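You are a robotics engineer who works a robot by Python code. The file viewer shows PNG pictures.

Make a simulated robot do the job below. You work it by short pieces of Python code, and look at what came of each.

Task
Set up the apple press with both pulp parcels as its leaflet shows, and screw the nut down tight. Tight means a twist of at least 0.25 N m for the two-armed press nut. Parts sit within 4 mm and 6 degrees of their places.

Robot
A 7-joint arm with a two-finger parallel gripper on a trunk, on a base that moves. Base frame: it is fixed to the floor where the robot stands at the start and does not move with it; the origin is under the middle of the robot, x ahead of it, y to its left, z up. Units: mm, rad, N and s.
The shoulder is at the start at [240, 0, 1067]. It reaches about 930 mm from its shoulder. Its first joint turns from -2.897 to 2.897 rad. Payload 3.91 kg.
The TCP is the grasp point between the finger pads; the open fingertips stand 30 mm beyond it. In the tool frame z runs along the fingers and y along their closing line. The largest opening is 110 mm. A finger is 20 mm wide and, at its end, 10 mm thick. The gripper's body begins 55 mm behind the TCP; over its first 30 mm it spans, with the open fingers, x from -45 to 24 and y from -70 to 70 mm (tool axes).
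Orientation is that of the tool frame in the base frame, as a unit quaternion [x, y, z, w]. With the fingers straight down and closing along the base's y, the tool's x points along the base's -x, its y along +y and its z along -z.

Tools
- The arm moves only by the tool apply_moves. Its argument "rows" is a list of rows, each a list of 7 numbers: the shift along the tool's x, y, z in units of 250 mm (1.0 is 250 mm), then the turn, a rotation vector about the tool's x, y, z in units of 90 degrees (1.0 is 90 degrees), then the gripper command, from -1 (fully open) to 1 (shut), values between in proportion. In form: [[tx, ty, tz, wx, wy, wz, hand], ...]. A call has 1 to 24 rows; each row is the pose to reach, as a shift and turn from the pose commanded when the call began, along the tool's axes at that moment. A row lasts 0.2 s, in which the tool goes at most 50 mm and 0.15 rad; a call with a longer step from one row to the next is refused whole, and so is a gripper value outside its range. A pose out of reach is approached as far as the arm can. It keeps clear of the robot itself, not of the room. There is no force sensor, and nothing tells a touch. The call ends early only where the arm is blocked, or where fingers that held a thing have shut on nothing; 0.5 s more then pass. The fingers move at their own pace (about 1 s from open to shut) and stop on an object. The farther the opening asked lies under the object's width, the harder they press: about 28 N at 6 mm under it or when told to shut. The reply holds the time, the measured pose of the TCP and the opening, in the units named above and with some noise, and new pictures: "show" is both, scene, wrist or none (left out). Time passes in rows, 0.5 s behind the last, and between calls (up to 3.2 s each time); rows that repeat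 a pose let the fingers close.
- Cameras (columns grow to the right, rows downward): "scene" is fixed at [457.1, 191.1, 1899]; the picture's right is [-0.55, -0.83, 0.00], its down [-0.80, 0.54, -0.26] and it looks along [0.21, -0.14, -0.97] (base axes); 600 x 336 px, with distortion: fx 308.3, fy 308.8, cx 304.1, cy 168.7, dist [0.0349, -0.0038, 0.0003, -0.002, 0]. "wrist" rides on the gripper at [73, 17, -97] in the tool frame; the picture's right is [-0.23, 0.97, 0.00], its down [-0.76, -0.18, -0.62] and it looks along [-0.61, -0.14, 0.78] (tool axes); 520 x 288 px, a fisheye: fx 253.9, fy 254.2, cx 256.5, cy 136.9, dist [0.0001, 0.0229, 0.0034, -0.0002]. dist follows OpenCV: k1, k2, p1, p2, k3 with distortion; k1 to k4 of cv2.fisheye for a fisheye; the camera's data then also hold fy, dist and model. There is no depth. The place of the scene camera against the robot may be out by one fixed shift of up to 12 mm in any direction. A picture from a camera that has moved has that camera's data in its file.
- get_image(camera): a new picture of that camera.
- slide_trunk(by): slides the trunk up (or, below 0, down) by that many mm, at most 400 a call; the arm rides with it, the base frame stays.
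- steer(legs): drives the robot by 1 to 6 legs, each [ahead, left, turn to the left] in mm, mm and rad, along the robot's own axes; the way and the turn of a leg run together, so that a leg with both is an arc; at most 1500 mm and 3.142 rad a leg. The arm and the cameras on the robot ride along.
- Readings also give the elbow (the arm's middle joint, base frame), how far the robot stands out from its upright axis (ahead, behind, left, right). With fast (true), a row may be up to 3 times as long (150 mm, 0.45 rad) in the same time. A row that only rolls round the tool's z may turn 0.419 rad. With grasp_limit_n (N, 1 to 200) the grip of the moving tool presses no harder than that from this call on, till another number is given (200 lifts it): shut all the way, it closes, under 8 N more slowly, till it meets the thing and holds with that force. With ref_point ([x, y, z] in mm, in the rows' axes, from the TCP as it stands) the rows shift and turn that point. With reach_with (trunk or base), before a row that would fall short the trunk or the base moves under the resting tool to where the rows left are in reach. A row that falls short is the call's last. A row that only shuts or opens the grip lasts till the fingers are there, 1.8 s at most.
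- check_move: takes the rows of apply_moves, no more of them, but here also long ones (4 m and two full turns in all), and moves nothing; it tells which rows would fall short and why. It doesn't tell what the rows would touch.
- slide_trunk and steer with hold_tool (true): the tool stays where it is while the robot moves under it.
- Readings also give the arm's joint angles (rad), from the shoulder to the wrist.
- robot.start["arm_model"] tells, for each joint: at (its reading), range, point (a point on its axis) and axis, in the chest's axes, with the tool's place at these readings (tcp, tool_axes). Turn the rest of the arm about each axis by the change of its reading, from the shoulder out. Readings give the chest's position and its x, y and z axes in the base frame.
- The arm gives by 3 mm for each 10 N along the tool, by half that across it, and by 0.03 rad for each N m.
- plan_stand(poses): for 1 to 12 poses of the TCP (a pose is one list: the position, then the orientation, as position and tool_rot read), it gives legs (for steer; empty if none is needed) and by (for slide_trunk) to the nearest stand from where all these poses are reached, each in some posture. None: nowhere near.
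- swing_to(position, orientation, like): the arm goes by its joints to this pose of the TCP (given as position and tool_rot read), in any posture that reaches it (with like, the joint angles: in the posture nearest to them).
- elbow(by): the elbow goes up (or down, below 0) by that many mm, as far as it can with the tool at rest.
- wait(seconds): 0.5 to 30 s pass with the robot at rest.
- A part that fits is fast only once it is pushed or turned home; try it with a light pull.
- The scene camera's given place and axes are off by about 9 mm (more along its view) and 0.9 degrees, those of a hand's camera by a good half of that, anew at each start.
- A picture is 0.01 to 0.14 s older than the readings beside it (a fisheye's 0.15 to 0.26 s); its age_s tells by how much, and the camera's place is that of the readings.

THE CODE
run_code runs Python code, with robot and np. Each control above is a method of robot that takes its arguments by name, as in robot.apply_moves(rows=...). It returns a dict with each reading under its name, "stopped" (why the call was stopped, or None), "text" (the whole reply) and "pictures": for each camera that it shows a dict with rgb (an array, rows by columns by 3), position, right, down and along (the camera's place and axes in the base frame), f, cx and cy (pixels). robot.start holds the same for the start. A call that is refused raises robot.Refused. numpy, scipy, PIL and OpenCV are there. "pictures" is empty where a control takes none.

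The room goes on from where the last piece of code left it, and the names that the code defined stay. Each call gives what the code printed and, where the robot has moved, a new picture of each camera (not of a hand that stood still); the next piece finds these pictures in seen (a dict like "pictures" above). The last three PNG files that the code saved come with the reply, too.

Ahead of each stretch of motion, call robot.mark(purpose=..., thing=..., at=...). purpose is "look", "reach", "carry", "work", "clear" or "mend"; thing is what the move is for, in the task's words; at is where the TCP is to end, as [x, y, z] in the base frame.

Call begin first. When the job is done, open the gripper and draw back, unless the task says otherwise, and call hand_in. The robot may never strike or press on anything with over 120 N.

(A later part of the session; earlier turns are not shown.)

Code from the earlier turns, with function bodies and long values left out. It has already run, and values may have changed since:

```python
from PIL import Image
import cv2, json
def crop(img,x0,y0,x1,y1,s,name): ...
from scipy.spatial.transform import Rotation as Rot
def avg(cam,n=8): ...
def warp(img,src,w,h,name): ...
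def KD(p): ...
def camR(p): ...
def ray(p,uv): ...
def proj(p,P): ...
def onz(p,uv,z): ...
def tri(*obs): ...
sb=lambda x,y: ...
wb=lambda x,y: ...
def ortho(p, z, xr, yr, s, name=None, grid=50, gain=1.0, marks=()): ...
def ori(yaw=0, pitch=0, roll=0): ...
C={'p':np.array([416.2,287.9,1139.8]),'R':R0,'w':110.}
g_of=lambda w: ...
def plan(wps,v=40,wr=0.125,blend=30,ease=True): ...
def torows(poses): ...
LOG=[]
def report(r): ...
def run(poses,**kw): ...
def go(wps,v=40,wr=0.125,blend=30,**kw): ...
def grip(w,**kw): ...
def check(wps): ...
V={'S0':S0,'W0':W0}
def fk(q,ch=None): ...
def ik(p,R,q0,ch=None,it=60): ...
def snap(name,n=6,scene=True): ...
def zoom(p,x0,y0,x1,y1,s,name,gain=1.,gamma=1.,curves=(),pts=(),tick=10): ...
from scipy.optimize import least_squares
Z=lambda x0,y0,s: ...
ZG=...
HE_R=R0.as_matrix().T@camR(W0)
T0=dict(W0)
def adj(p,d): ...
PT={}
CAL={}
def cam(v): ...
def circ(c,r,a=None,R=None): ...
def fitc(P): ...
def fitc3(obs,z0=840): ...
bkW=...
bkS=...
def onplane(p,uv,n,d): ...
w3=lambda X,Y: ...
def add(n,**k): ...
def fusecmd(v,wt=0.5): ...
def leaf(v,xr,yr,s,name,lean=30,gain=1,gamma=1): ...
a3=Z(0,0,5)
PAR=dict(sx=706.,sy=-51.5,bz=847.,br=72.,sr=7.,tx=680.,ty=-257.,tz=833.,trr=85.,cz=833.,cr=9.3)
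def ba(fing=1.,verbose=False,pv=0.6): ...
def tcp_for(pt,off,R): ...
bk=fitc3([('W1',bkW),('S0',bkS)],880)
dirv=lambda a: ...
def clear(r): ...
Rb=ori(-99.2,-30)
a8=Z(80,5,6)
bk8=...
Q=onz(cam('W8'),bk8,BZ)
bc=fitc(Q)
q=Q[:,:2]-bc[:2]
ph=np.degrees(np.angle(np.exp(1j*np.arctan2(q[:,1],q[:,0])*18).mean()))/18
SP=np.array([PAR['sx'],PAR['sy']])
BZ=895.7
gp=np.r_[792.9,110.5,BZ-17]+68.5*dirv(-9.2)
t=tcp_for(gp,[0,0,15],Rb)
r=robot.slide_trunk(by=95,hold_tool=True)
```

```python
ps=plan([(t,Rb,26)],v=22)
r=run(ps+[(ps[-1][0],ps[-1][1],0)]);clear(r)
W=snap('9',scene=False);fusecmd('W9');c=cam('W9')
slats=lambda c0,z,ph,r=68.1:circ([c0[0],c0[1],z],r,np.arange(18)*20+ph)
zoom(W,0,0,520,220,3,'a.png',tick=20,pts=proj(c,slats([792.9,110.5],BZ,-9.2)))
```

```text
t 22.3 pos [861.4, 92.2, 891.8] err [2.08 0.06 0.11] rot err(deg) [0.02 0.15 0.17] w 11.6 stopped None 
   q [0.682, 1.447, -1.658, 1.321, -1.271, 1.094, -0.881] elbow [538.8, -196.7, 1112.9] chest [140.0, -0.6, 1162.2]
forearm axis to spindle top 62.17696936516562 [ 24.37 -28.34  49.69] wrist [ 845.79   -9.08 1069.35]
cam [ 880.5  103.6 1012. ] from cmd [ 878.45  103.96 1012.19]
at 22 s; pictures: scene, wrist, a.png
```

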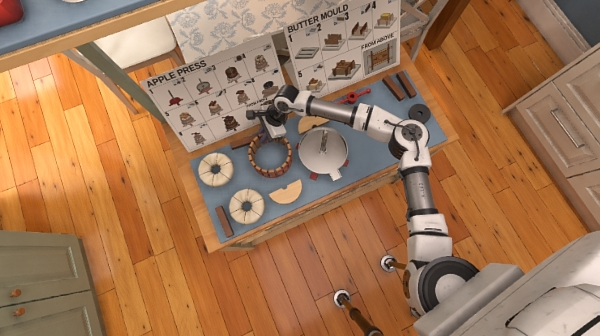

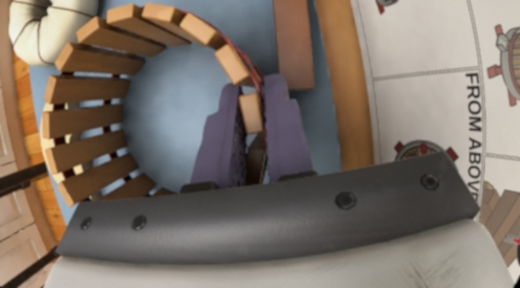

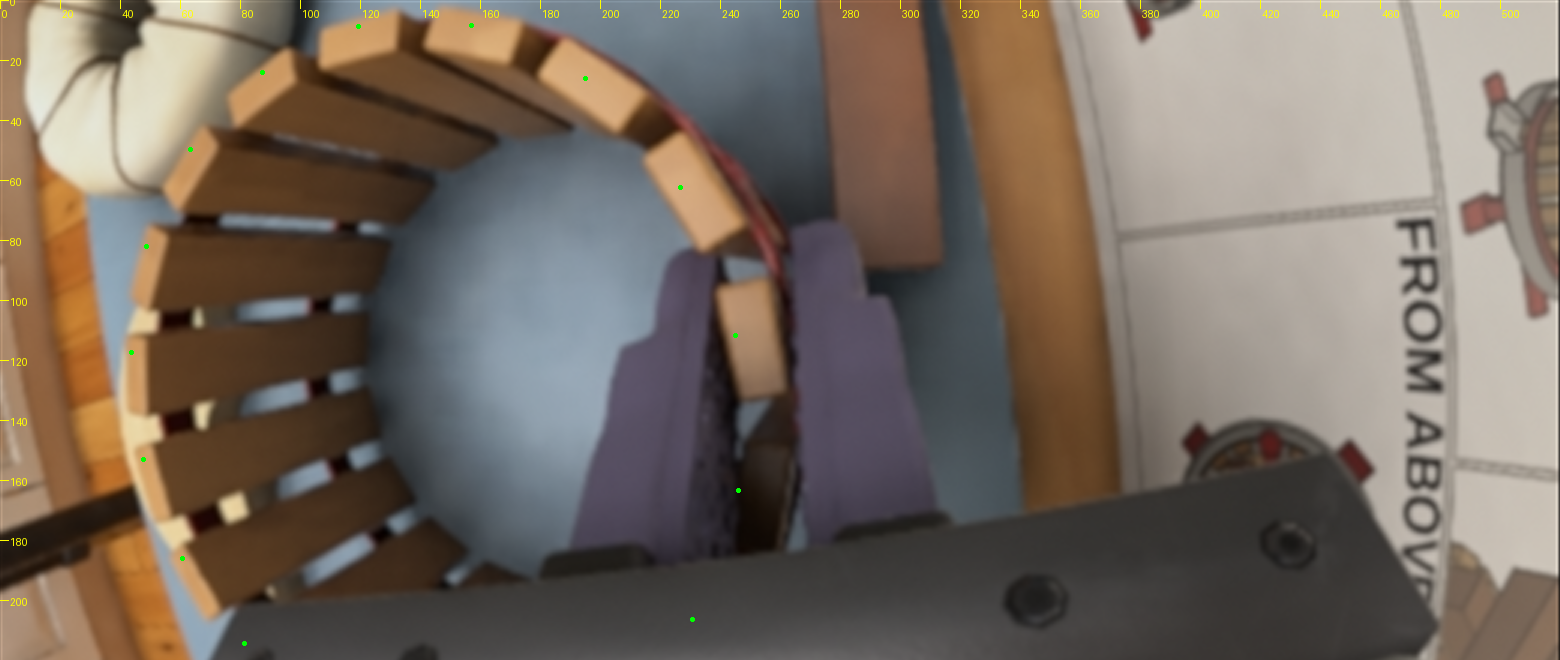

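```python
C['p']=C['p']+[1.3,-0.2,0]
robot.mark(purpose='carry',thing='slatted basket onto the tray',at=[773,-70,936])
r=go([(C['p']+[0,0,40],None),((850,72,1136),ori(-100,-30))],v=40);clear(r)
W=snap('10',scene=False);fusecmd('W10');c=cam('W10')
zoom(W,20,0,300,215,5,'a.png');leaf('W10',(100,420),(0,297),4.5,'b.png',gamma=0.8)
```

```text
t 23.6 pos [856.0, 81.9, 1019.9] err [   6.     9.9 -116.1] rot err(deg) [-0.06 -0.09  0.31] w 0.0 stopped stopped in row 5: the held thing left the tool; the commanded pose is now the measured one 
   q [0.721, 1.616, -1.532, 1.379, -1.169, 1.237, -0.796] elbow [531.1, -210.0, 1177.3] chest [140.1, -0.7, 1162.2]
clock: 23.6
position: [856.0, 81.9, 1019.9]
tool_rot: [0.738, 0.623, 0.198, -0.166]
gripper_width: 0.0
joint angles: [0.721, 1.616, -1.532, 1.379, -1.169, 1.237, -0.796]
elbow: [531.1, -210.0, 1177.3]
joints allow a turn about the tool's z of: [4.189, -2.269]
trunk travel left (down, up): [-676.0, 6.0]
robot x, y, heading: [-0.6, 1.0, -0.0]
stands out: [910.0, 340.0, 340.0, 340.0]
chest position: [140.1, -0.7, 1162.2]
chest axes: [[1.0, 0.0, -0.0001], [0.0, 1.0, 0.0001], [0.0001, -0.0001, 1.0]]
stopped in row 5: the held thing left the tool; the commanded pose is now the measured one
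forearm axis to spindle top 159.80225883557205 [ 15.13 -40.61 153.81] wrist [ 838.48  -18.95 1197.52]
cam [ 875.1   95.3 1140.5] from cmd [ 869.3    83.54 1256.5 ]
at 24 s; pictures: scene, wrist, a.png, b.png
```

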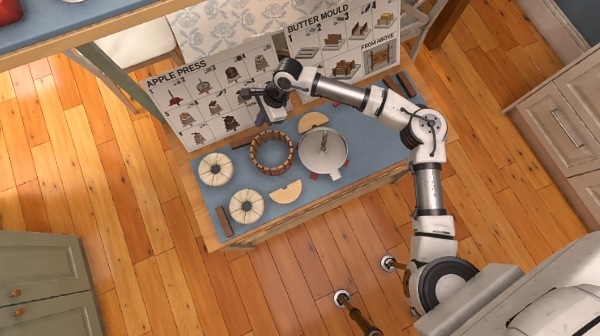

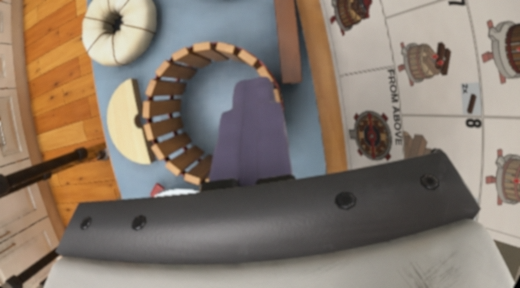

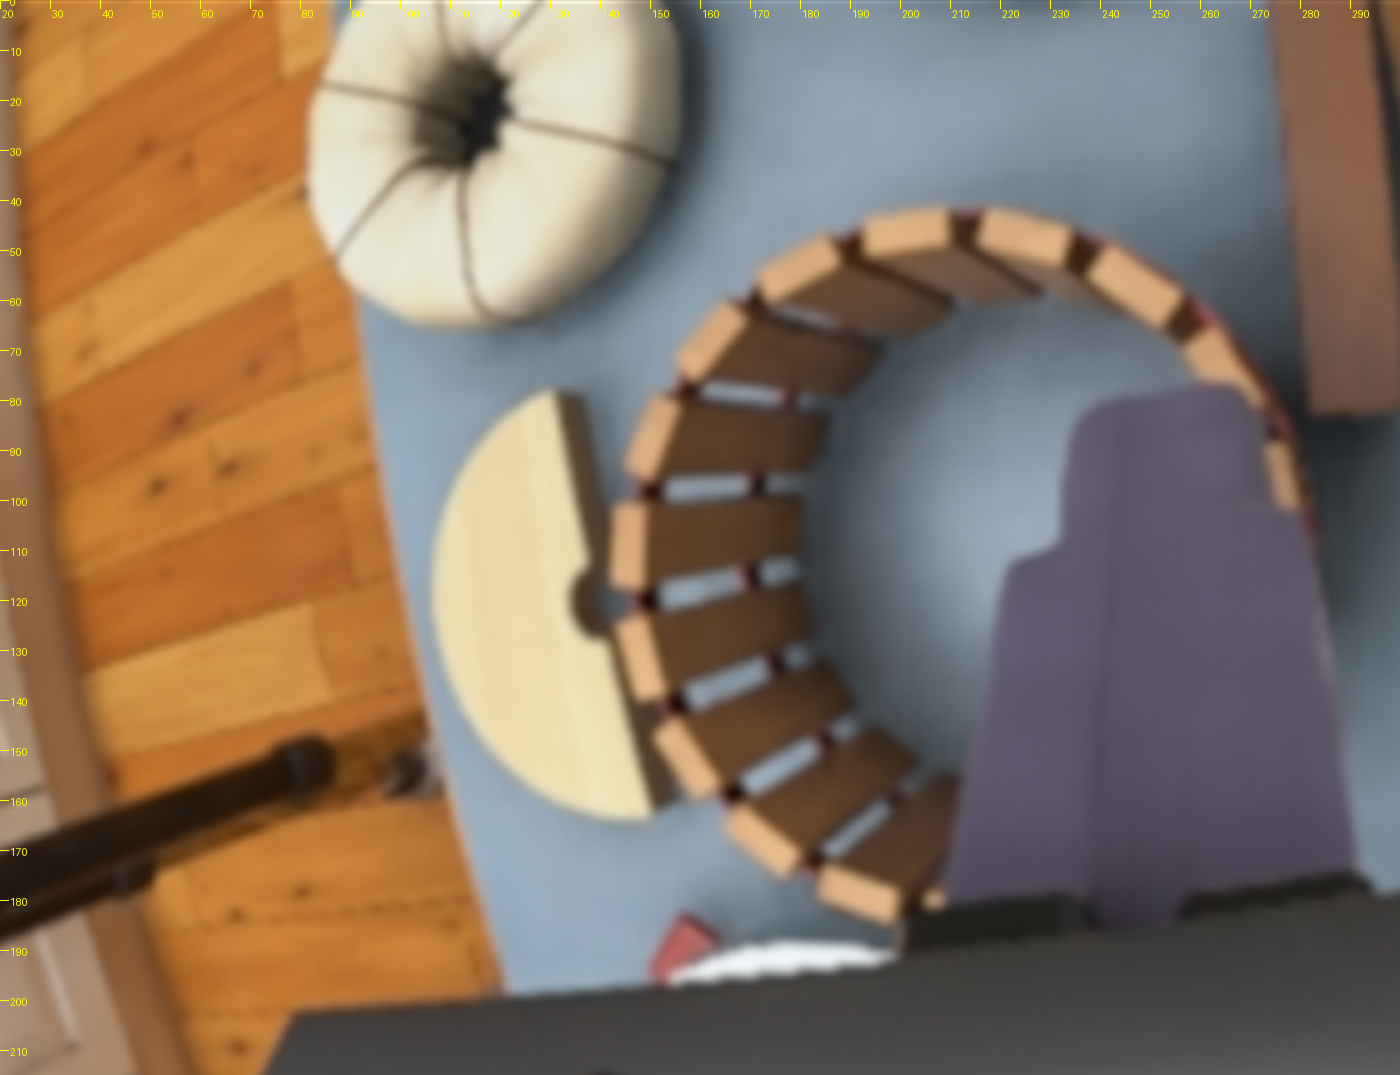

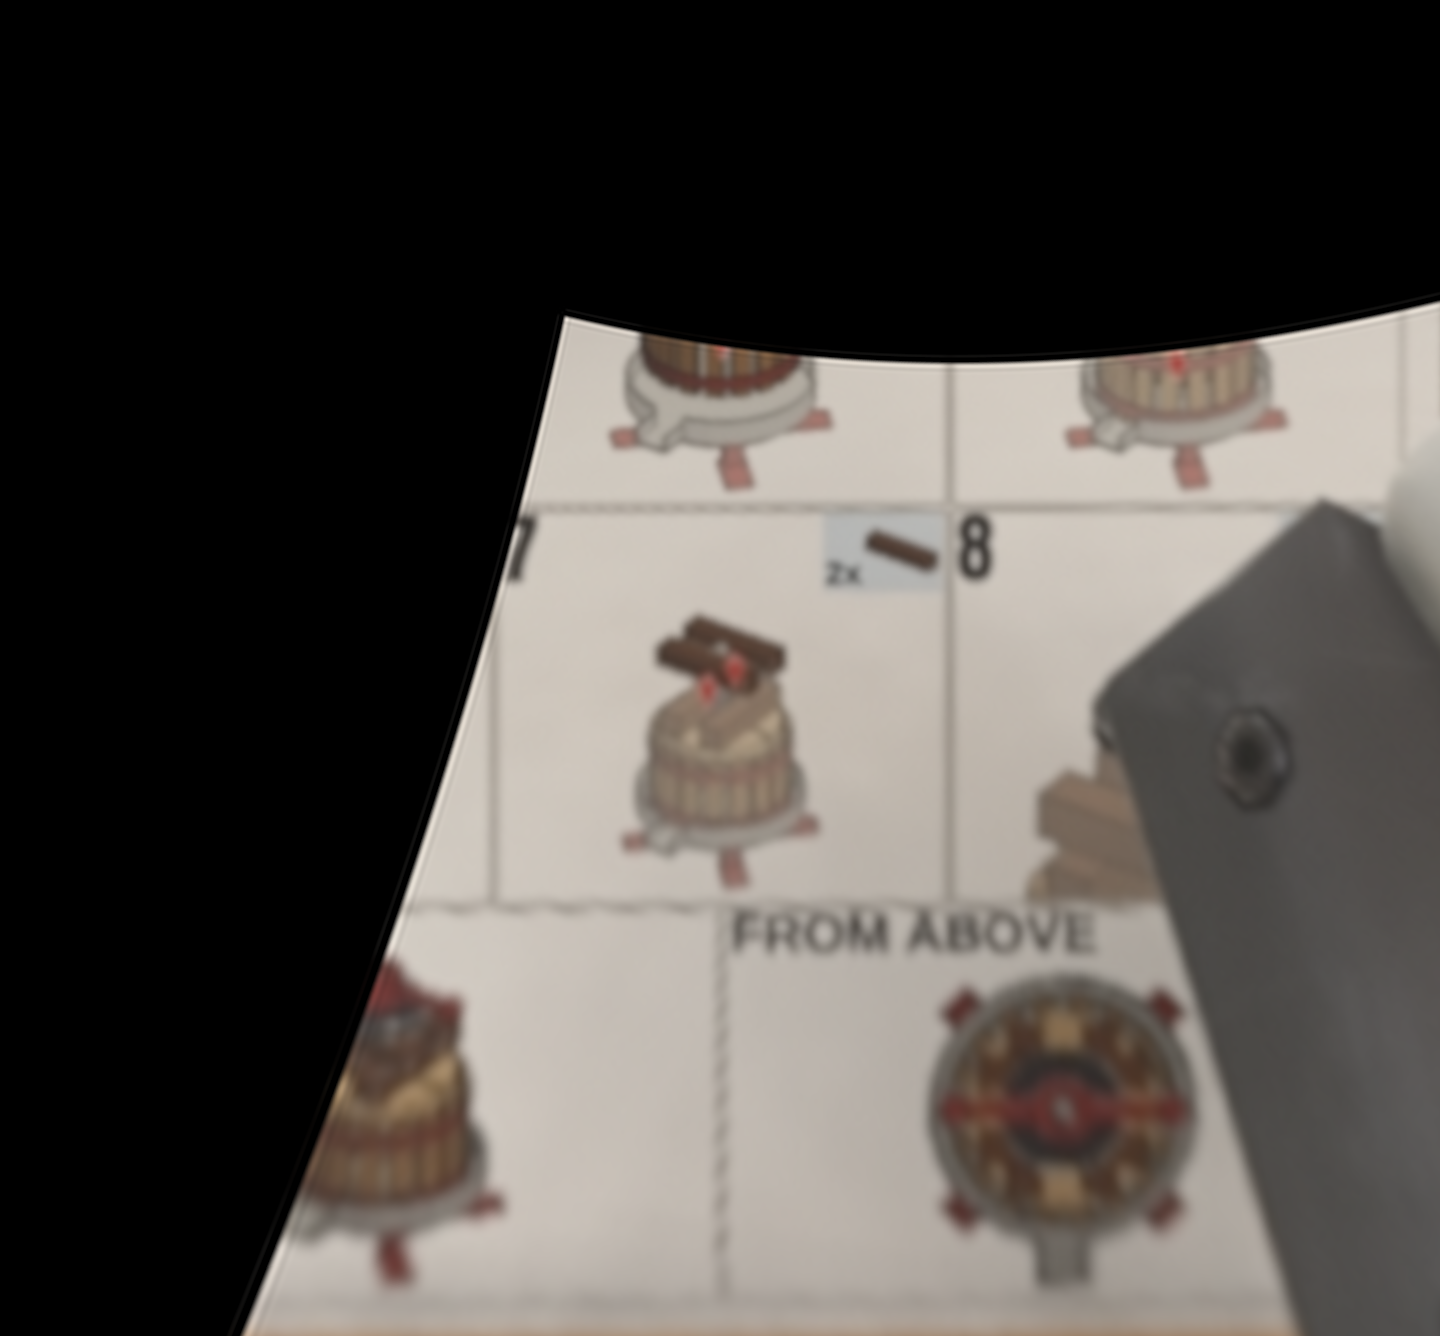

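```python
r=LOG[-1][1];x,M,_,_=fk(r['joint angles'],r['chest position']);print(x,r['position'])
C['p']=(x+np.array(r['position']))/2;C['R']=Rot.concatenate([Rot.from_matrix(M),Rot.from_quat(r['tool_rot'])]).mean();V['W10']['cmd']=dict(C)
a10=Z(20,0,5)
bk10=[a10(*a) for a in[(1136,286),(1024,238),(906,233),(798,270),(711,341),(652,437),(629,546),(641,658),(686,758),(763,841),(859,894)]]
def bfit(v,u,z):
    Q=onz(cam(v),u,z);bc=fitc(Q);q=Q[:,:2]-bc[:2];ph=np.degrees(np.angle(np.exp(1j*np.arctan2(q[:,1],q[:,0])*18).mean()))/18;print('free',bc,ph)
    k=np.round((np.degrees(np.arctan2(q[:,1],q[:,0]))-ph)/20)
    s=least_squares(lambda x:(proj(cam(v),circ([x[0],x[1],x[3]],68.05,k*20+x[2]))-u).ravel(),[bc[0],bc[1],ph,z]);print('x,y,phase,z',s.x,np.std(s.fun));return s.x
bfit('W8',bk8,BZ);bx=bfit('W10',bk10,BZ)
S=avg('scene',6);V['S10']=S
d=np.abs(S['rgb']-V['S8']['rgb'])*3
im=Image.new('RGB',(1400,700));im.paste(zoom(S,175,110,315,250,5,None),(0,0));im.paste(zoom(d,175,110,315,250,5,None),(700,0));im.save('a.png')
```

```text
[ 856.44   81.85 1020.27] [856.0, 81.9, 1019.9]
free [793.27 110.43  67.95   0.22] -9.170028272069993
x,y,phase,z [793.08 110.44  -9.2  895.55] 0.22168338386343514
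free [795.37  97.78  69.04   0.2 ] -6.324021870446165
x,y,phase,z [796.43  97.78  -6.3  899.  ] 0.1748443152053664
at 24 s; pictures: a.png
```

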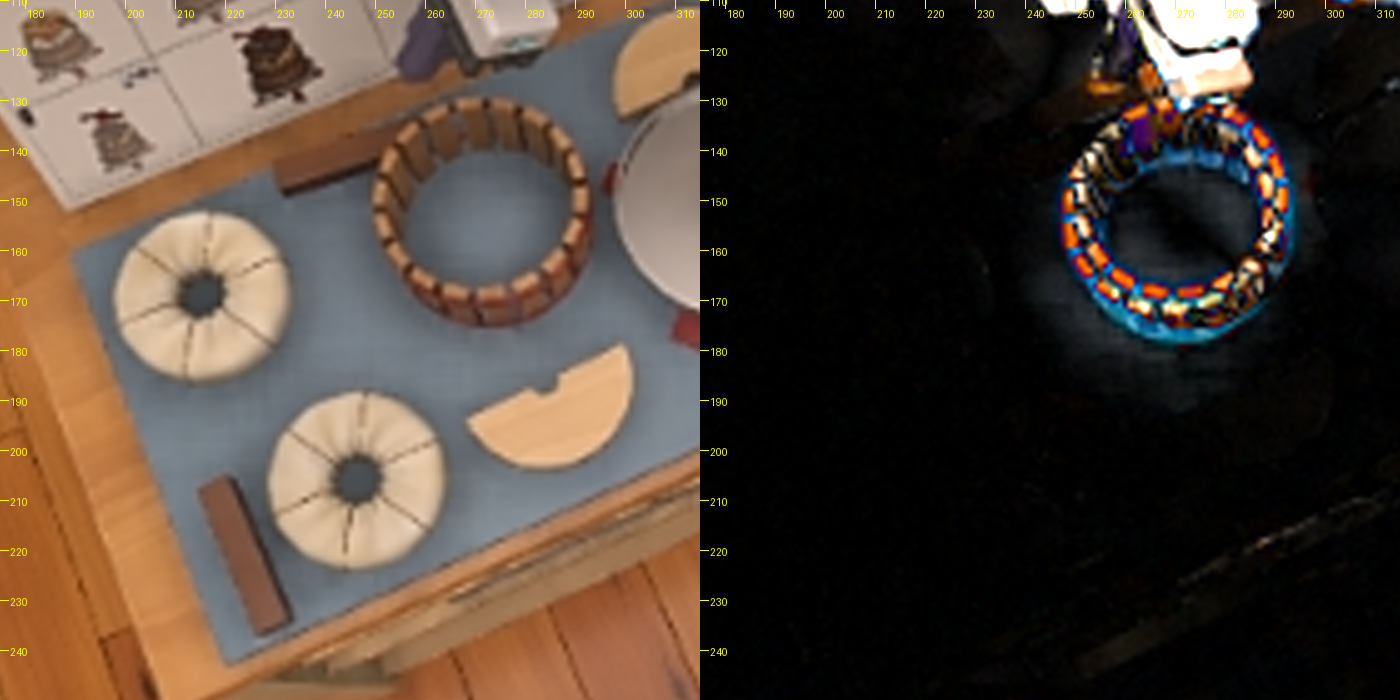

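```python
W=snap('11',scene=False);fusecmd('W11')
def slatpts(v,guess,img=None):
    # centroid of the bright slat top near each guessed pixel
    im=V[v]['rgb'];out=[]
    from scipy.ndimage import label
    f=cv2.resize(np.float32(im[...,0]+im[...,1]-1.2*im[...,2]),None,fx=4,fy=4,interpolation=cv2.INTER_CUBIC)
    for u in guess:
        X,Y=int(round((u[0]+.5)*4-.5)),int(round((u[1]+.5)*4-.5));val=np.median(f[Y-4:Y+5,X-4:X+5]);lab,n=label(f>0.72*val);m=lab==lab[Y,X];ys,xs=np.nonzero(m)
        out.append(((xs.mean()+.5)/4-.5,(ys.mean()+.5)/4-.5,m.sum()/16))
    return np.array(out)
o=slatpts('W11',bk10);print(np.c_[o[:,:2]-bk10,o[:,2]].T)
bx=bfit('W11',o[:,:2],BZ)
c=cam('W11');zoom(W,120,20,320,200,6,'a.png',pts=list(proj(c,slats(bx,bx[3],bx[2])))+list(proj(c,slats(bx,810,bx[2],64)))+list(proj(c,[PT[k] for k in('h1L','h1R','legNL1','legNL2')])))
zoom(V['S10'],240,120,305,185,14,'b.png',pts=proj(cam('S10'),slats([795.6,97.8],BZ,bx[2])))
zoom(V['W1'],300,10,430,140,8,'c.png',curves=[proj(cam('W1'),circ([793,110.4,z],75,np.arange(150,290,5))) for z in(895.7-10,895.7-20,820,830)])
```

```text
cam [ 875.1   95.3 1140.5] from cmd [ 875.33   93.64 1140.6 ]
[[ -0.31   0.06  -0.07  -0.02  -0.28   0.08  -0.    -0.04   0.22  -0.11  -0.06]
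 [ -0.08  -0.05  -0.21  -0.35  -0.06   0.02  -0.02   0.05   0.11  -0.16  -0.13]
 [147.5  139.75 125.19 113.19 105.06  94.62 102.31  99.81 100.38  97.31  99.12]]
free [795.33  97.99  68.99   0.13] -6.253179808788991
x,y,phase,z [796.43  97.9   -6.25 899.  ] 0.11110502736092395
at 24 s; pictures: a.png, b.png, c.png
```

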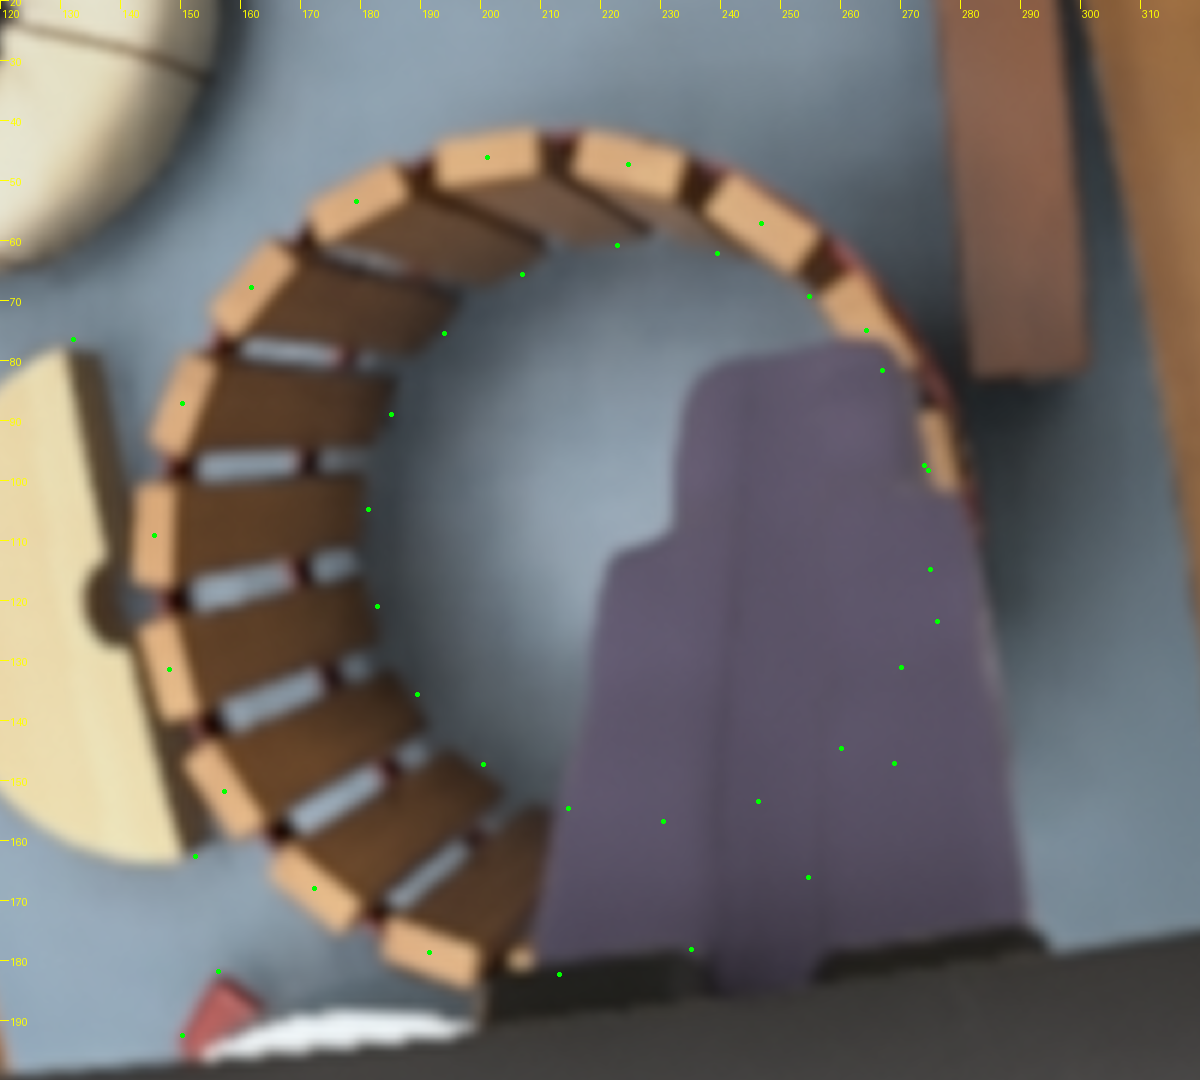

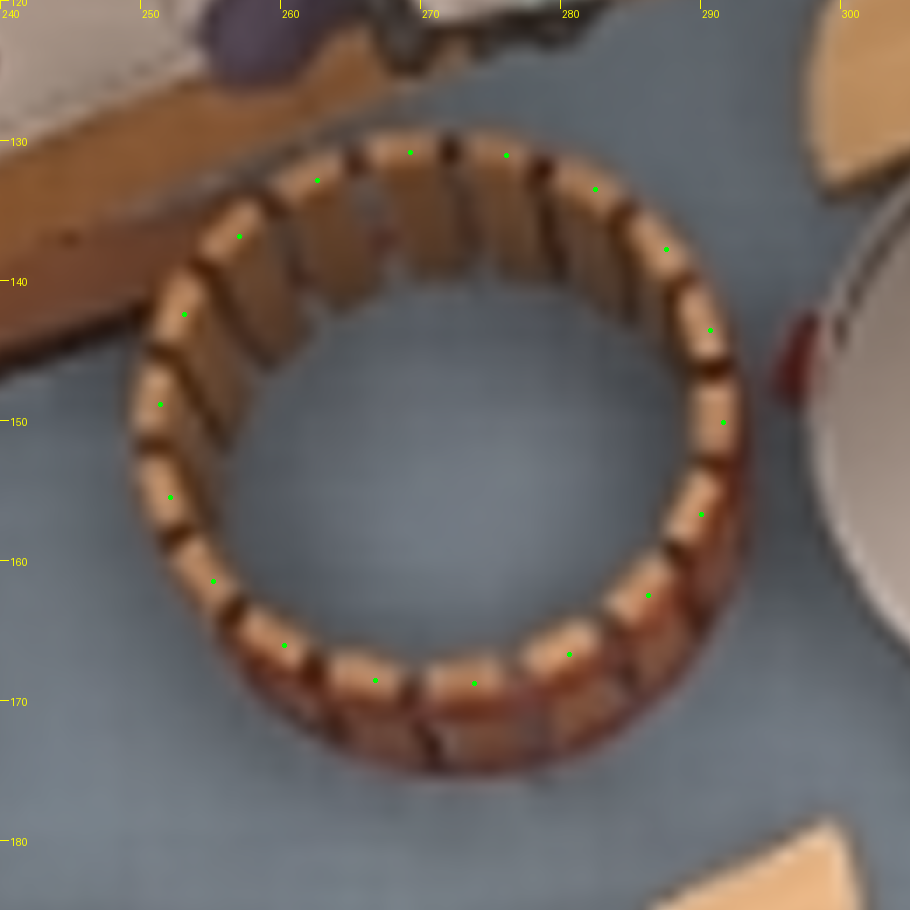

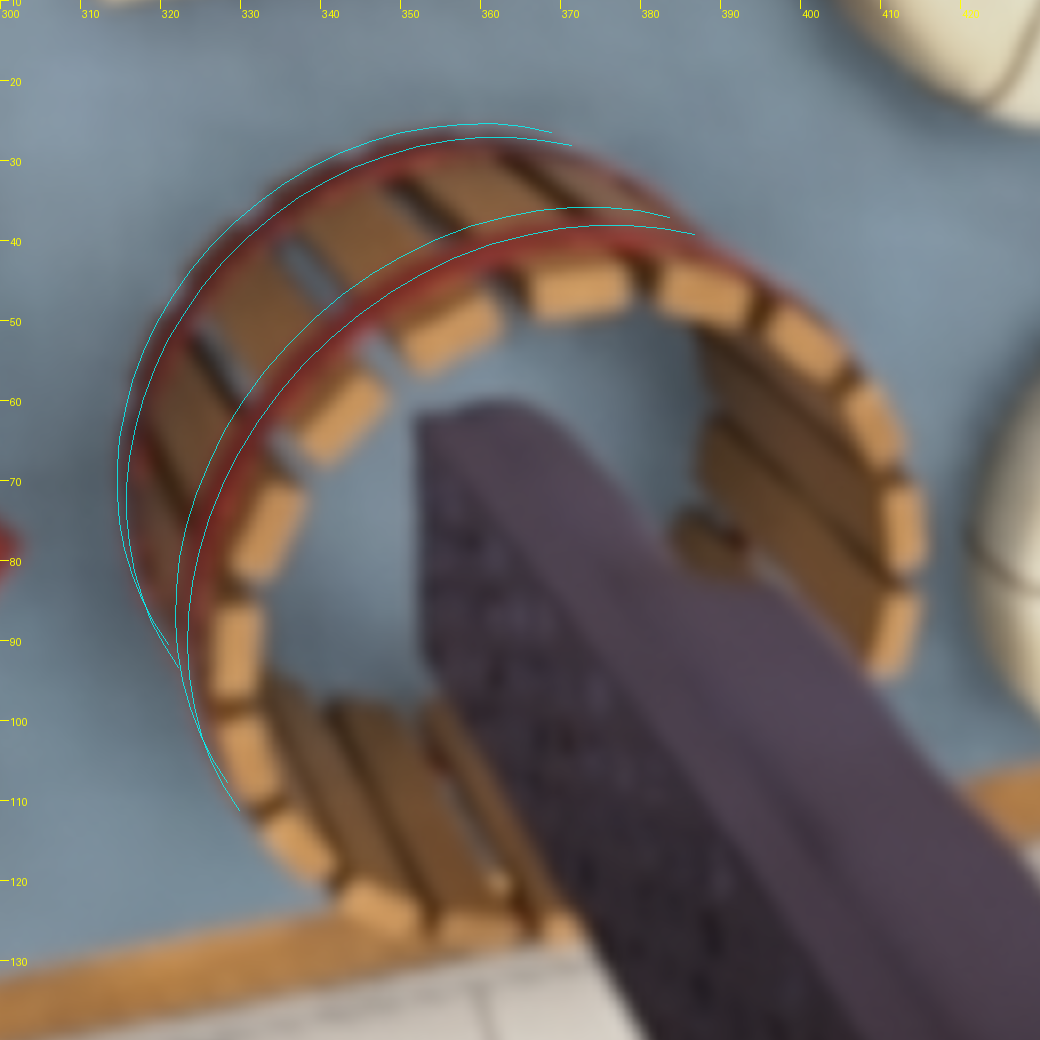

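```python
BZ=897.5;Rb=ori(-96.25);t=np.r_[795.8,97.9,869]+69.3*dirv(-6.25)
robot.mark(purpose='mend',thing='slatted basket (gripped anew after it slipped)',at=list(map(float,t)))
C['w']=20
ps=plan([(t+[0,0,75],Rb,36),(t,Rb,30)],v=28,blend=10)
r=run(ps+[(ps[-1][0],ps[-1][1],0)]);clear(r)
W=snap('12');fusecmd('W12');c=cam('W12')
zoom(W,0,0,520,220,3,'a.png',tick=20,pts=proj(c,slats([795.8,97.9],BZ,-6.25)))
zoom(V['S12'],230,80,350,190,9,'b.png')
```

```text
t 26.3 pos [864.2, 90.5, 868.9] err [-0.49  0.14 -0.1 ] rot err(deg) [ 0.08 -0.09  0.09] w 10.5 stopped None 
   q [0.424, 1.597, -1.861, 1.18, -1.433, 1.314, -0.73] elbow [581.1, -115.7, 1162.0] chest [140.0, -0.6, 1162.2]
forearm axis to spindle top 90.77079610181329 [ 4.77 30.03 85.53] wrist [ 863.89   90.23 1073.9 ]
cam [889.4 162.1 966. ] from cmd [889.53 161.07 966.  ]
at 26 s; pictures: scene, wrist, a.png, b.png
```

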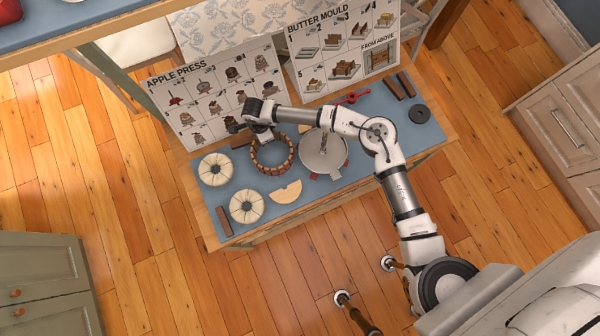

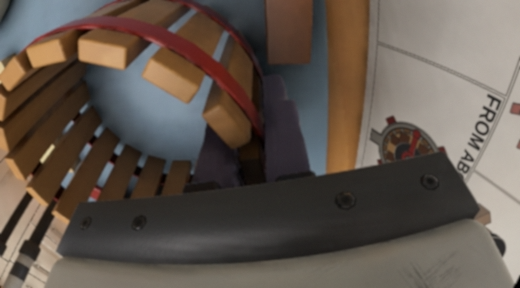

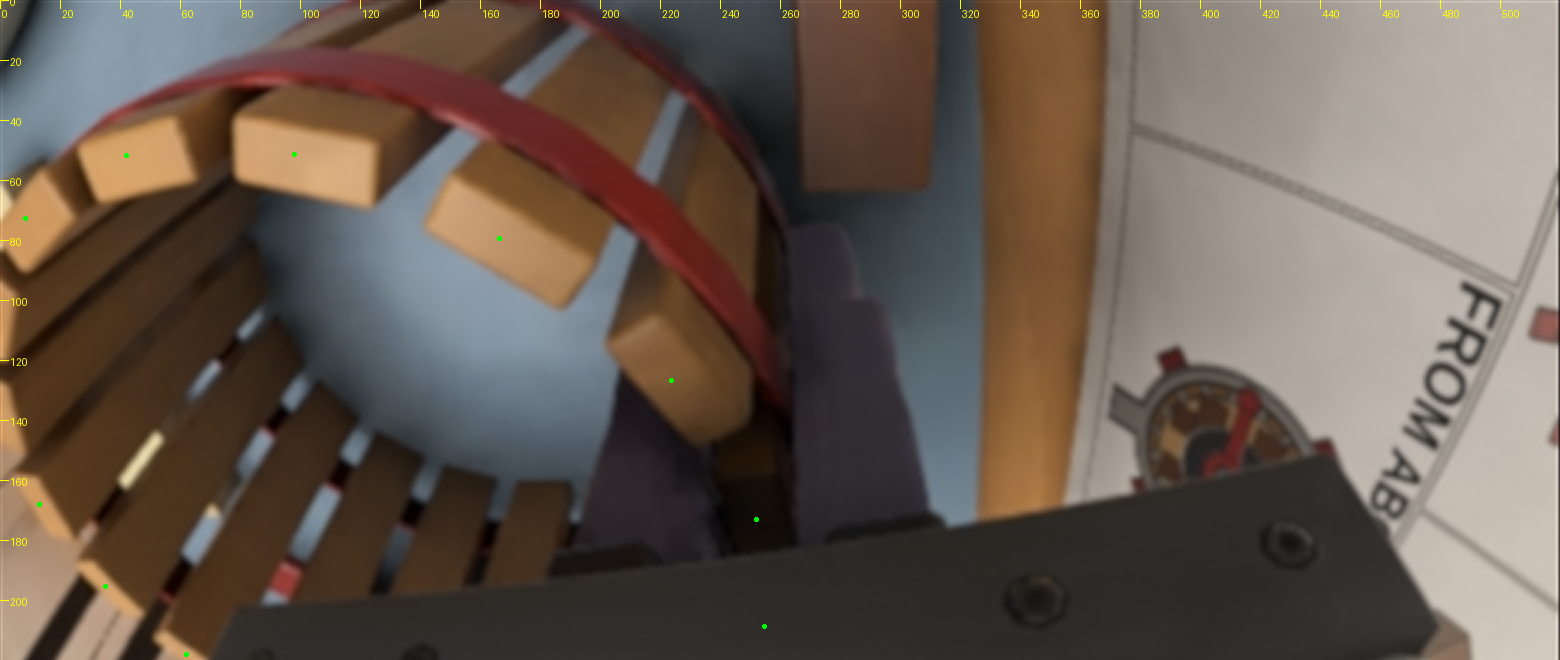

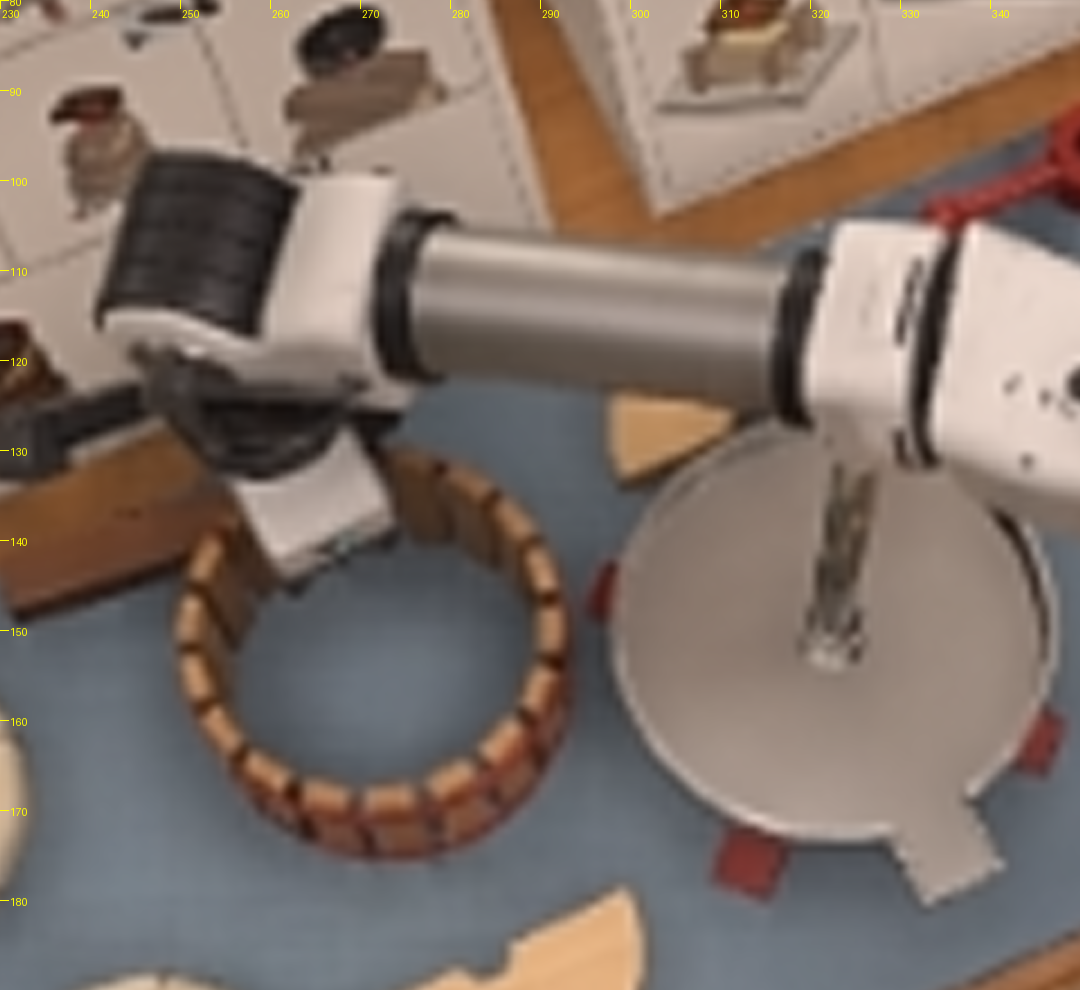

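```python
robot.mark(purpose='carry',thing='slatted basket onto the tray',at=[774,-63,913])
r=go([(C['p']+[0,0,40],None)],v=14)
W=snap('13',scene=False);fusecmd('W13')
z3=Z(0,0,3)
cor12=[z3(*a) for a in[(657,313),(607,343),(698,447),(598,261),(565,311),(423,226),(455,170),(378,141),(376,210),(233,181),(235,115),(178,115),(198,181),(98,205),(77,148),(42,168),(77,218),(24,274),(571,482),(513,481),(496,478),(437,464)]]
zoom(W,0,0,520,220,3,'a.png',tick=20,pts=cor12)
```

```text
t 27.8 pos [865.8, 91.4, 908.4] err [ 1.11  1.04 -0.6 ] rot err(deg) [-0.09 -0.08  0.09] w 10.5 stopped None 
   q [0.435, 1.653, -1.827, 1.203, -1.401, 1.365, -0.724] elbow [582.5, -122.3, 1180.7] chest [140.3, -0.6, 1162.1]
cam [ 890.1  163.6 1005.7] from cmd [ 889.53  161.07 1006.  ]
at 28 s; pictures: scene, wrist, a.png
```

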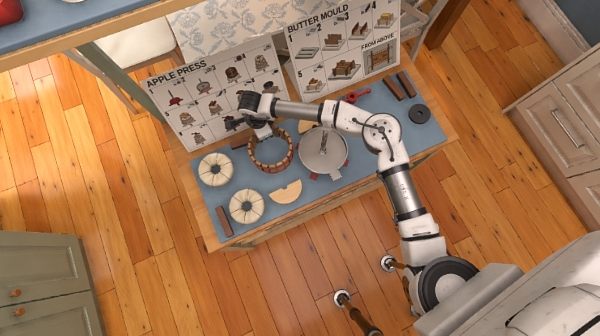

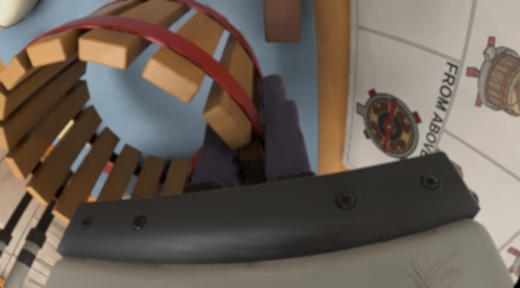

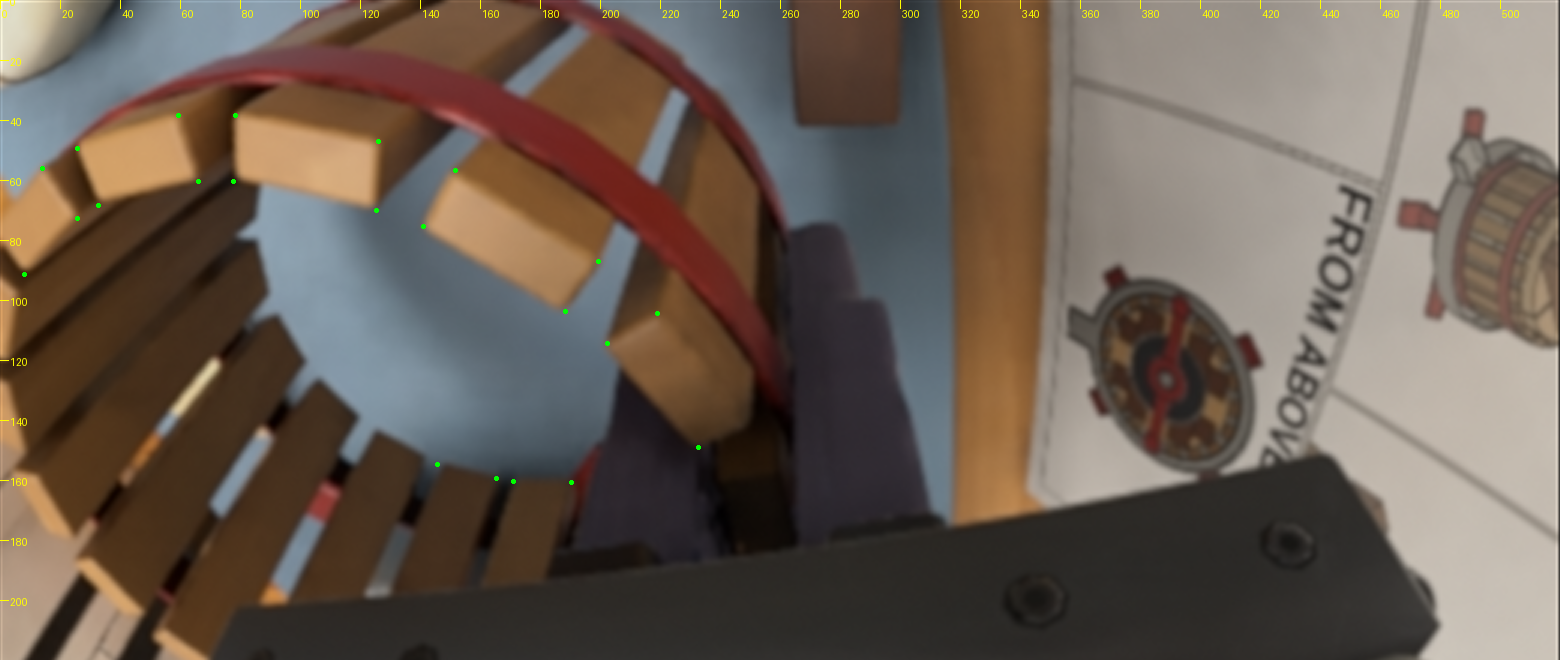

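```python
TC=adj(T0,CAL['W'])
def sc(k,rad,tan,z):
    a=np.radians(20*k);return [rad*np.sin(a)+tan*np.cos(a),rad*np.cos(a)-tan*np.sin(a),z]
def bmodel(ri,ro,h,H): return np.array([sc(1,ro,h,0),sc(1,ri,h,0),sc(1,ri,-h,0),sc(2,ro,-h,0),sc(2,ri,-h,0),sc(2,ri,h,0),sc(2,ro,h,0),sc(3,ro,-h,0),sc(3,ri,-h,0),sc(3,ri,h,0),sc(3,ro,h,0),sc(4,ro,-h,0),sc(4,ri,-h,0),sc(4,ri,h,0),sc(4,ro,h,0),sc(5,ro,-h,0),sc(5,ri,-h,0),sc(5,ri,h,0),sc(-3,ri,h,H),sc(-3,ri,-h,H),sc(-4,ri,h,H),sc(-4,ri,-h,H)])
s=least_squares(lambda x:(proj(TC,Rot.from_rotvec(np.radians(x[3:6])).apply(bmodel(64,x[6],x[7],x[8]))+x[:3])-cor12).ravel(),[0,-69,-28,0,0,0,72,9,88]);print(s.x,np.std(s.fun))
fl=[a3(*a) for a in[(180,400),(205,540),(240,625),(340,768),(450,857),(600,935),(200,205),(300,70)]]
for z in(28,30,32,34): print(z,np.linalg.norm(onz(TC,fl,z)[:,:2]-[0.5,-82.3],axis=1))
xyb=SP+69.2*dirv(-10)[:2]
r=go([((858,75,1113),ori(-100)),((*xyb,1113),None),((*xyb,974),None)],v=36,blend=22);clear(r)
W=snap('14');fusecmd('W14');c=cam('W14')
zoom(W,0,0,520,288,3,'a.png',tick=20,pts=cor12,curves=[proj(c,circ([*SP,875.2],84.6)),proj(c,circ([*SP,874.2],12.4)),proj(c,circ([*SP,1030],7.5))])
leaf('W13',(295,385),(0,90),11,'b.png',gamma=0.7)
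```

```text
[  0.61 -76.97 -29.53  13.08   1.35   7.43  71.91   8.58  78.85] 6.241185100272801
28 [76.61 76.77 77.15 78.05 76.73 76.06 79.46 79.52]
30 [78.39 79.1  79.79 81.13 79.95 79.2  80.5  79.95]
32 [80.21 81.46 82.46 84.22 83.17 82.34 81.6  80.42]
34 [82.07 83.86 85.15 87.32 86.38 85.49 82.73 80.93]
t 31.6 pos [775.6, -61.5, 974.0] err [1.21 1.64 0.  ] rot err(deg) [-0.09 -0.07  0.02] w 10.5 stopped None 
   q [0.939, 1.737, -1.682, 1.658, -1.414, 1.445, -0.696] elbow [481.1, -265.3, 1216.3] chest [140.2, -0.6, 1162.5]
forearm axis to spindle top 155.02099980111282 [ 39.71 -30.44 146.72] wrist [ 775.34  -61.19 1179.  ]
cam [ 805.2    7.6 1069.8] from cmd [ 803.81    5.8  1071.  ]
at 32 s; pictures: scene, wrist, a.png, b.png
```

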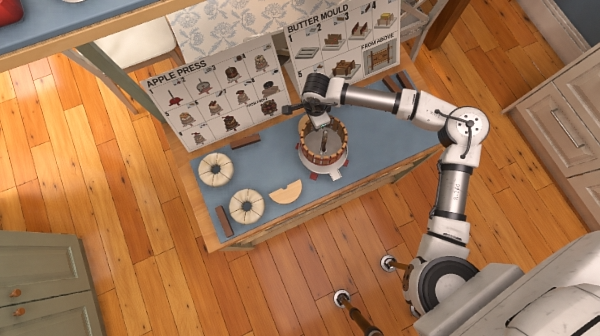

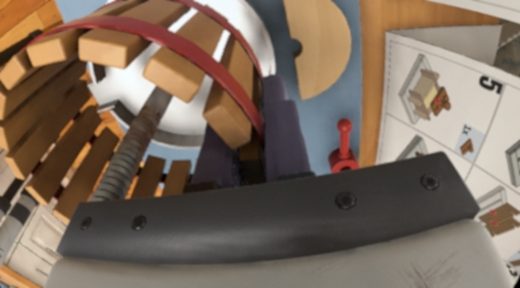

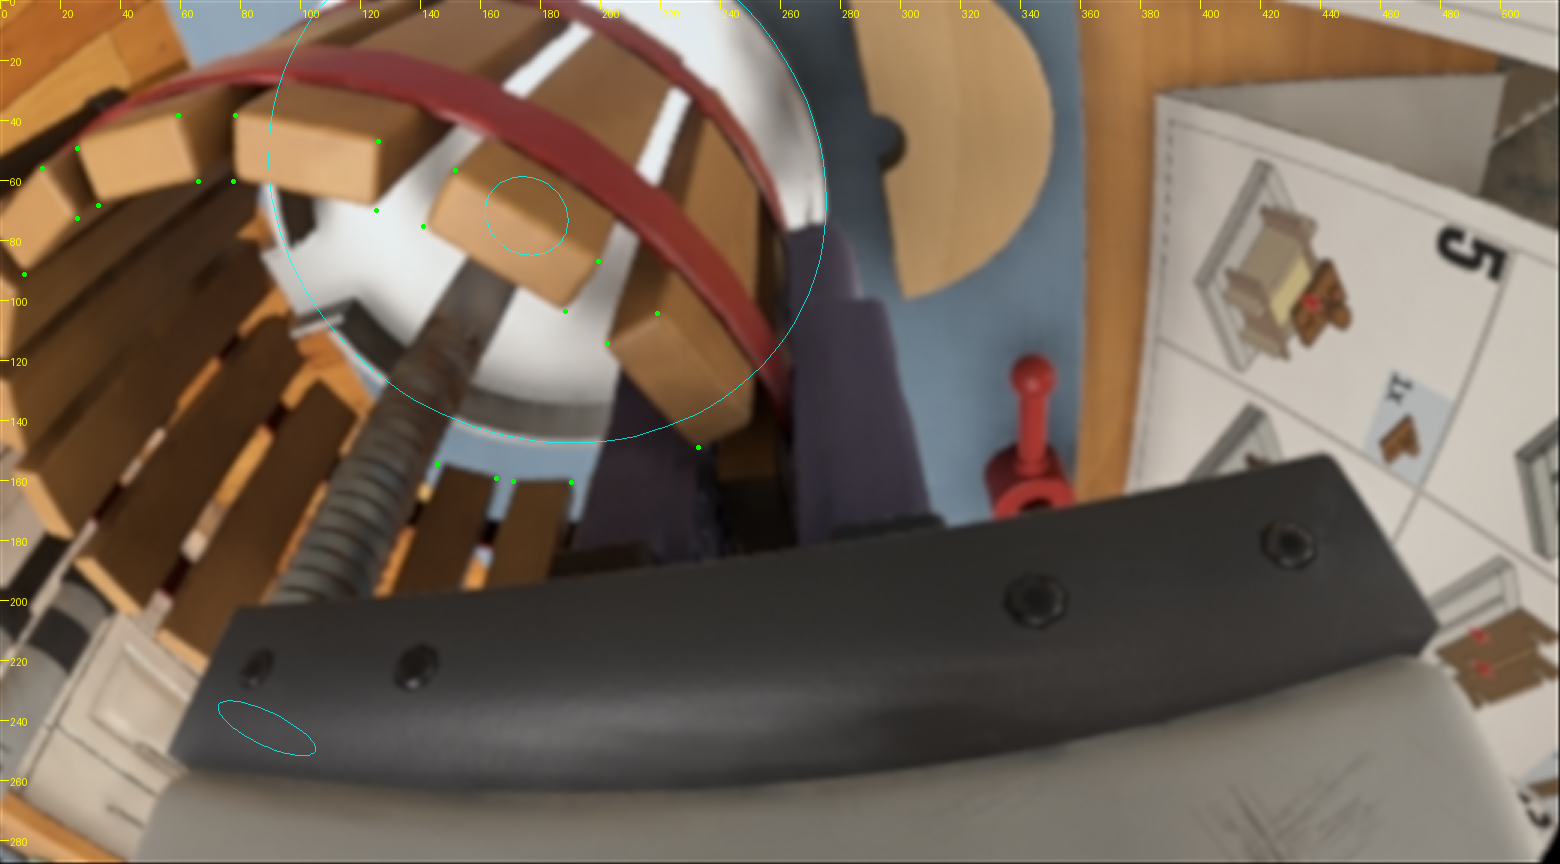

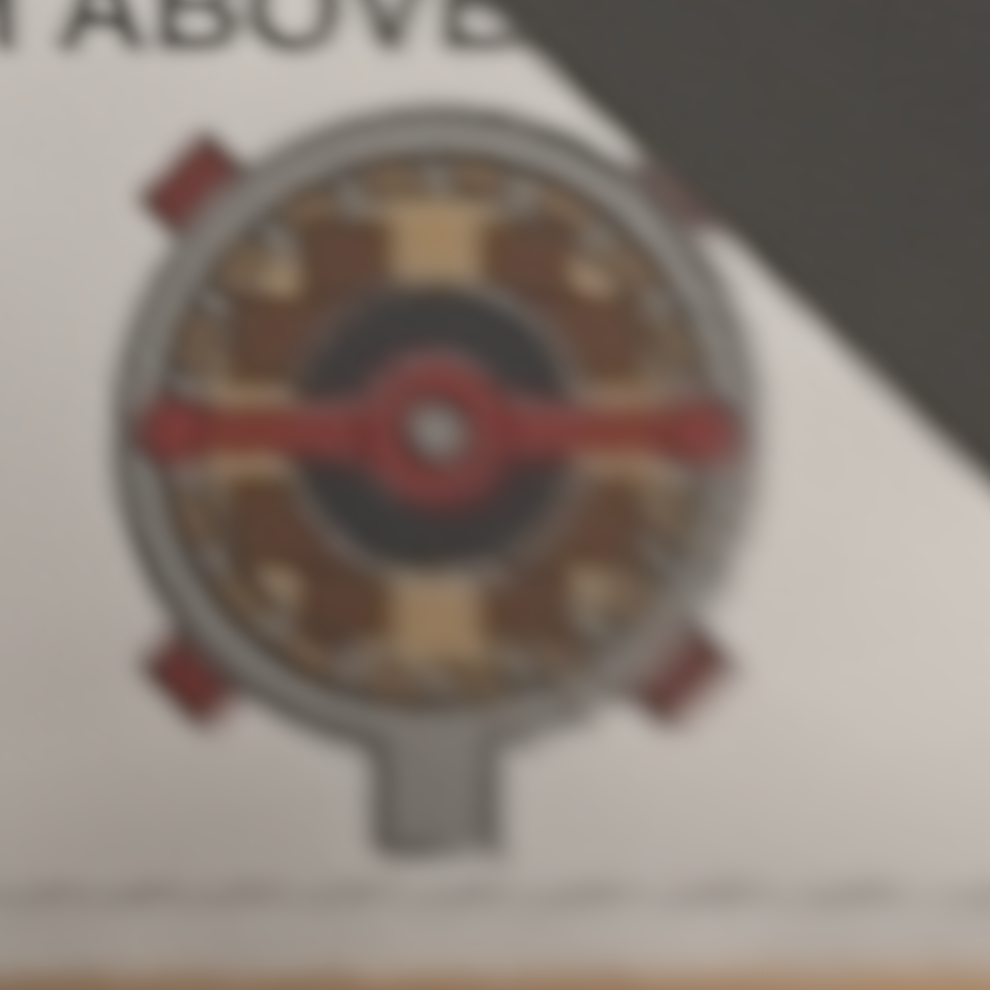

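```python
for k0 in(-3,-4,-5):
    def bm(x):
        M=bmodel(64,x[6],x[7],x[8]);h=x[7];M[-4:]=[sc(k0,64,h,x[8]),sc(k0,64,-h,x[8]),sc(k0-1,64,h,x[8]),sc(k0-1,64,-h,x[8])];return M
    s=least_squares(lambda x:(proj(TC,Rot.from_rotvec(np.radians(x[3:6])).apply(bm(x))+x[:3])-cor12).ravel(),[0,-69,-28,0,0,0,72,9,88]);print(k0,s.x,np.std(s.fun))
def locate(v,obs,cyl=None,sp=0.8,sr=0.15):
    P=np.array([PT[k] if isinstance(k,str) else k for k,u in obs]).reshape(-1,3);U=np.array([u for k,u in obs]).reshape(-1,2)
    def f(x):
        c=adj(V[v],CAL['W']+x);r=[(proj(c,P)-U).ravel()/0.6,x/[sp,sp,sp,sr,sr,sr]]
        if cyl is not None:
            d=ray(c,cyl)[:,:2];d/=np.linalg.norm(d,axis=1)[:,None];e=SP-c['position'][:2];r.append((d[:,0]*e[1]-d[:,1]*e[0])/0.35)
        return np.concatenate(r)
    s=least_squares(f,np.zeros(6));CAL['c'][v]=adj(V[v],CAL['W']+s.x);q=adj(V[v],s.x);Rm=camR(q)@HE_R.T;tcp=q['position']-Rm@[73,17,-97];V[v]['tcp']=tcp;V[v]['Rt']=Rot.from_matrix(Rm)
    print(v,'tcp',tcp,'tcp-cmd',tcp-V[v]['cmd']['p'],'rot-cmd',np.degrees((V[v]['Rt']*V[v]['cmd']['R'].inv()).as_rotvec()),'res',s.fun)
locate('W14',[('h2R',z3(904,299)),('butBL',z3(1155,93)),('ballL',z3(1033,377)),('h2nL',z3(874,115))],cyl=[z3(316,600),z3(365,500),z3(417,400),z3(477,300)])
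r=LOG[-1][1];print(fk(r['joint angles'],r['chest position'])[0]-C['p'])
zoom(V['S14'],285,105,360,185,12,'b.png',pts=proj(cam('S14'),slats(SP,974+28.5,-10)))
zoom(V['W14'],60,70,200,210,7,'a.png',gamma=0.6,pts=proj(cam('W14'),[[*(SP+7.5*dirv(30)[:2]),z] for z in range(940,1020,10)]))
```

```text
-3 [  0.61 -76.97 -29.53  13.08   1.35   7.43  71.91   8.58  78.85] 6.241185100272801
-4 [  0.09 -73.54 -23.46   4.13   5.21   4.4   71.89   8.67  68.99] 3.273067563871496
-5 [ -1.11 -68.01 -28.45   0.43   0.33   0.15  71.33   8.55  84.88] 0.525618023564924
W14 tcp [775.7  -61.65 973.16] tcp-cmd [ 1.31  1.49 -0.84] rot-cmd [0.17 0.02 0.06] res [-0.49  0.23  0.62 -0.04 -0.22  0.13 -0.82 -0.87  0.28  0.35  0.4   0.67 -0.55 -0.83  1.04  0.46  0.55 -1.14]
[0.68 0.4  0.18]
at 32 s; pictures: b.png, a.png
```

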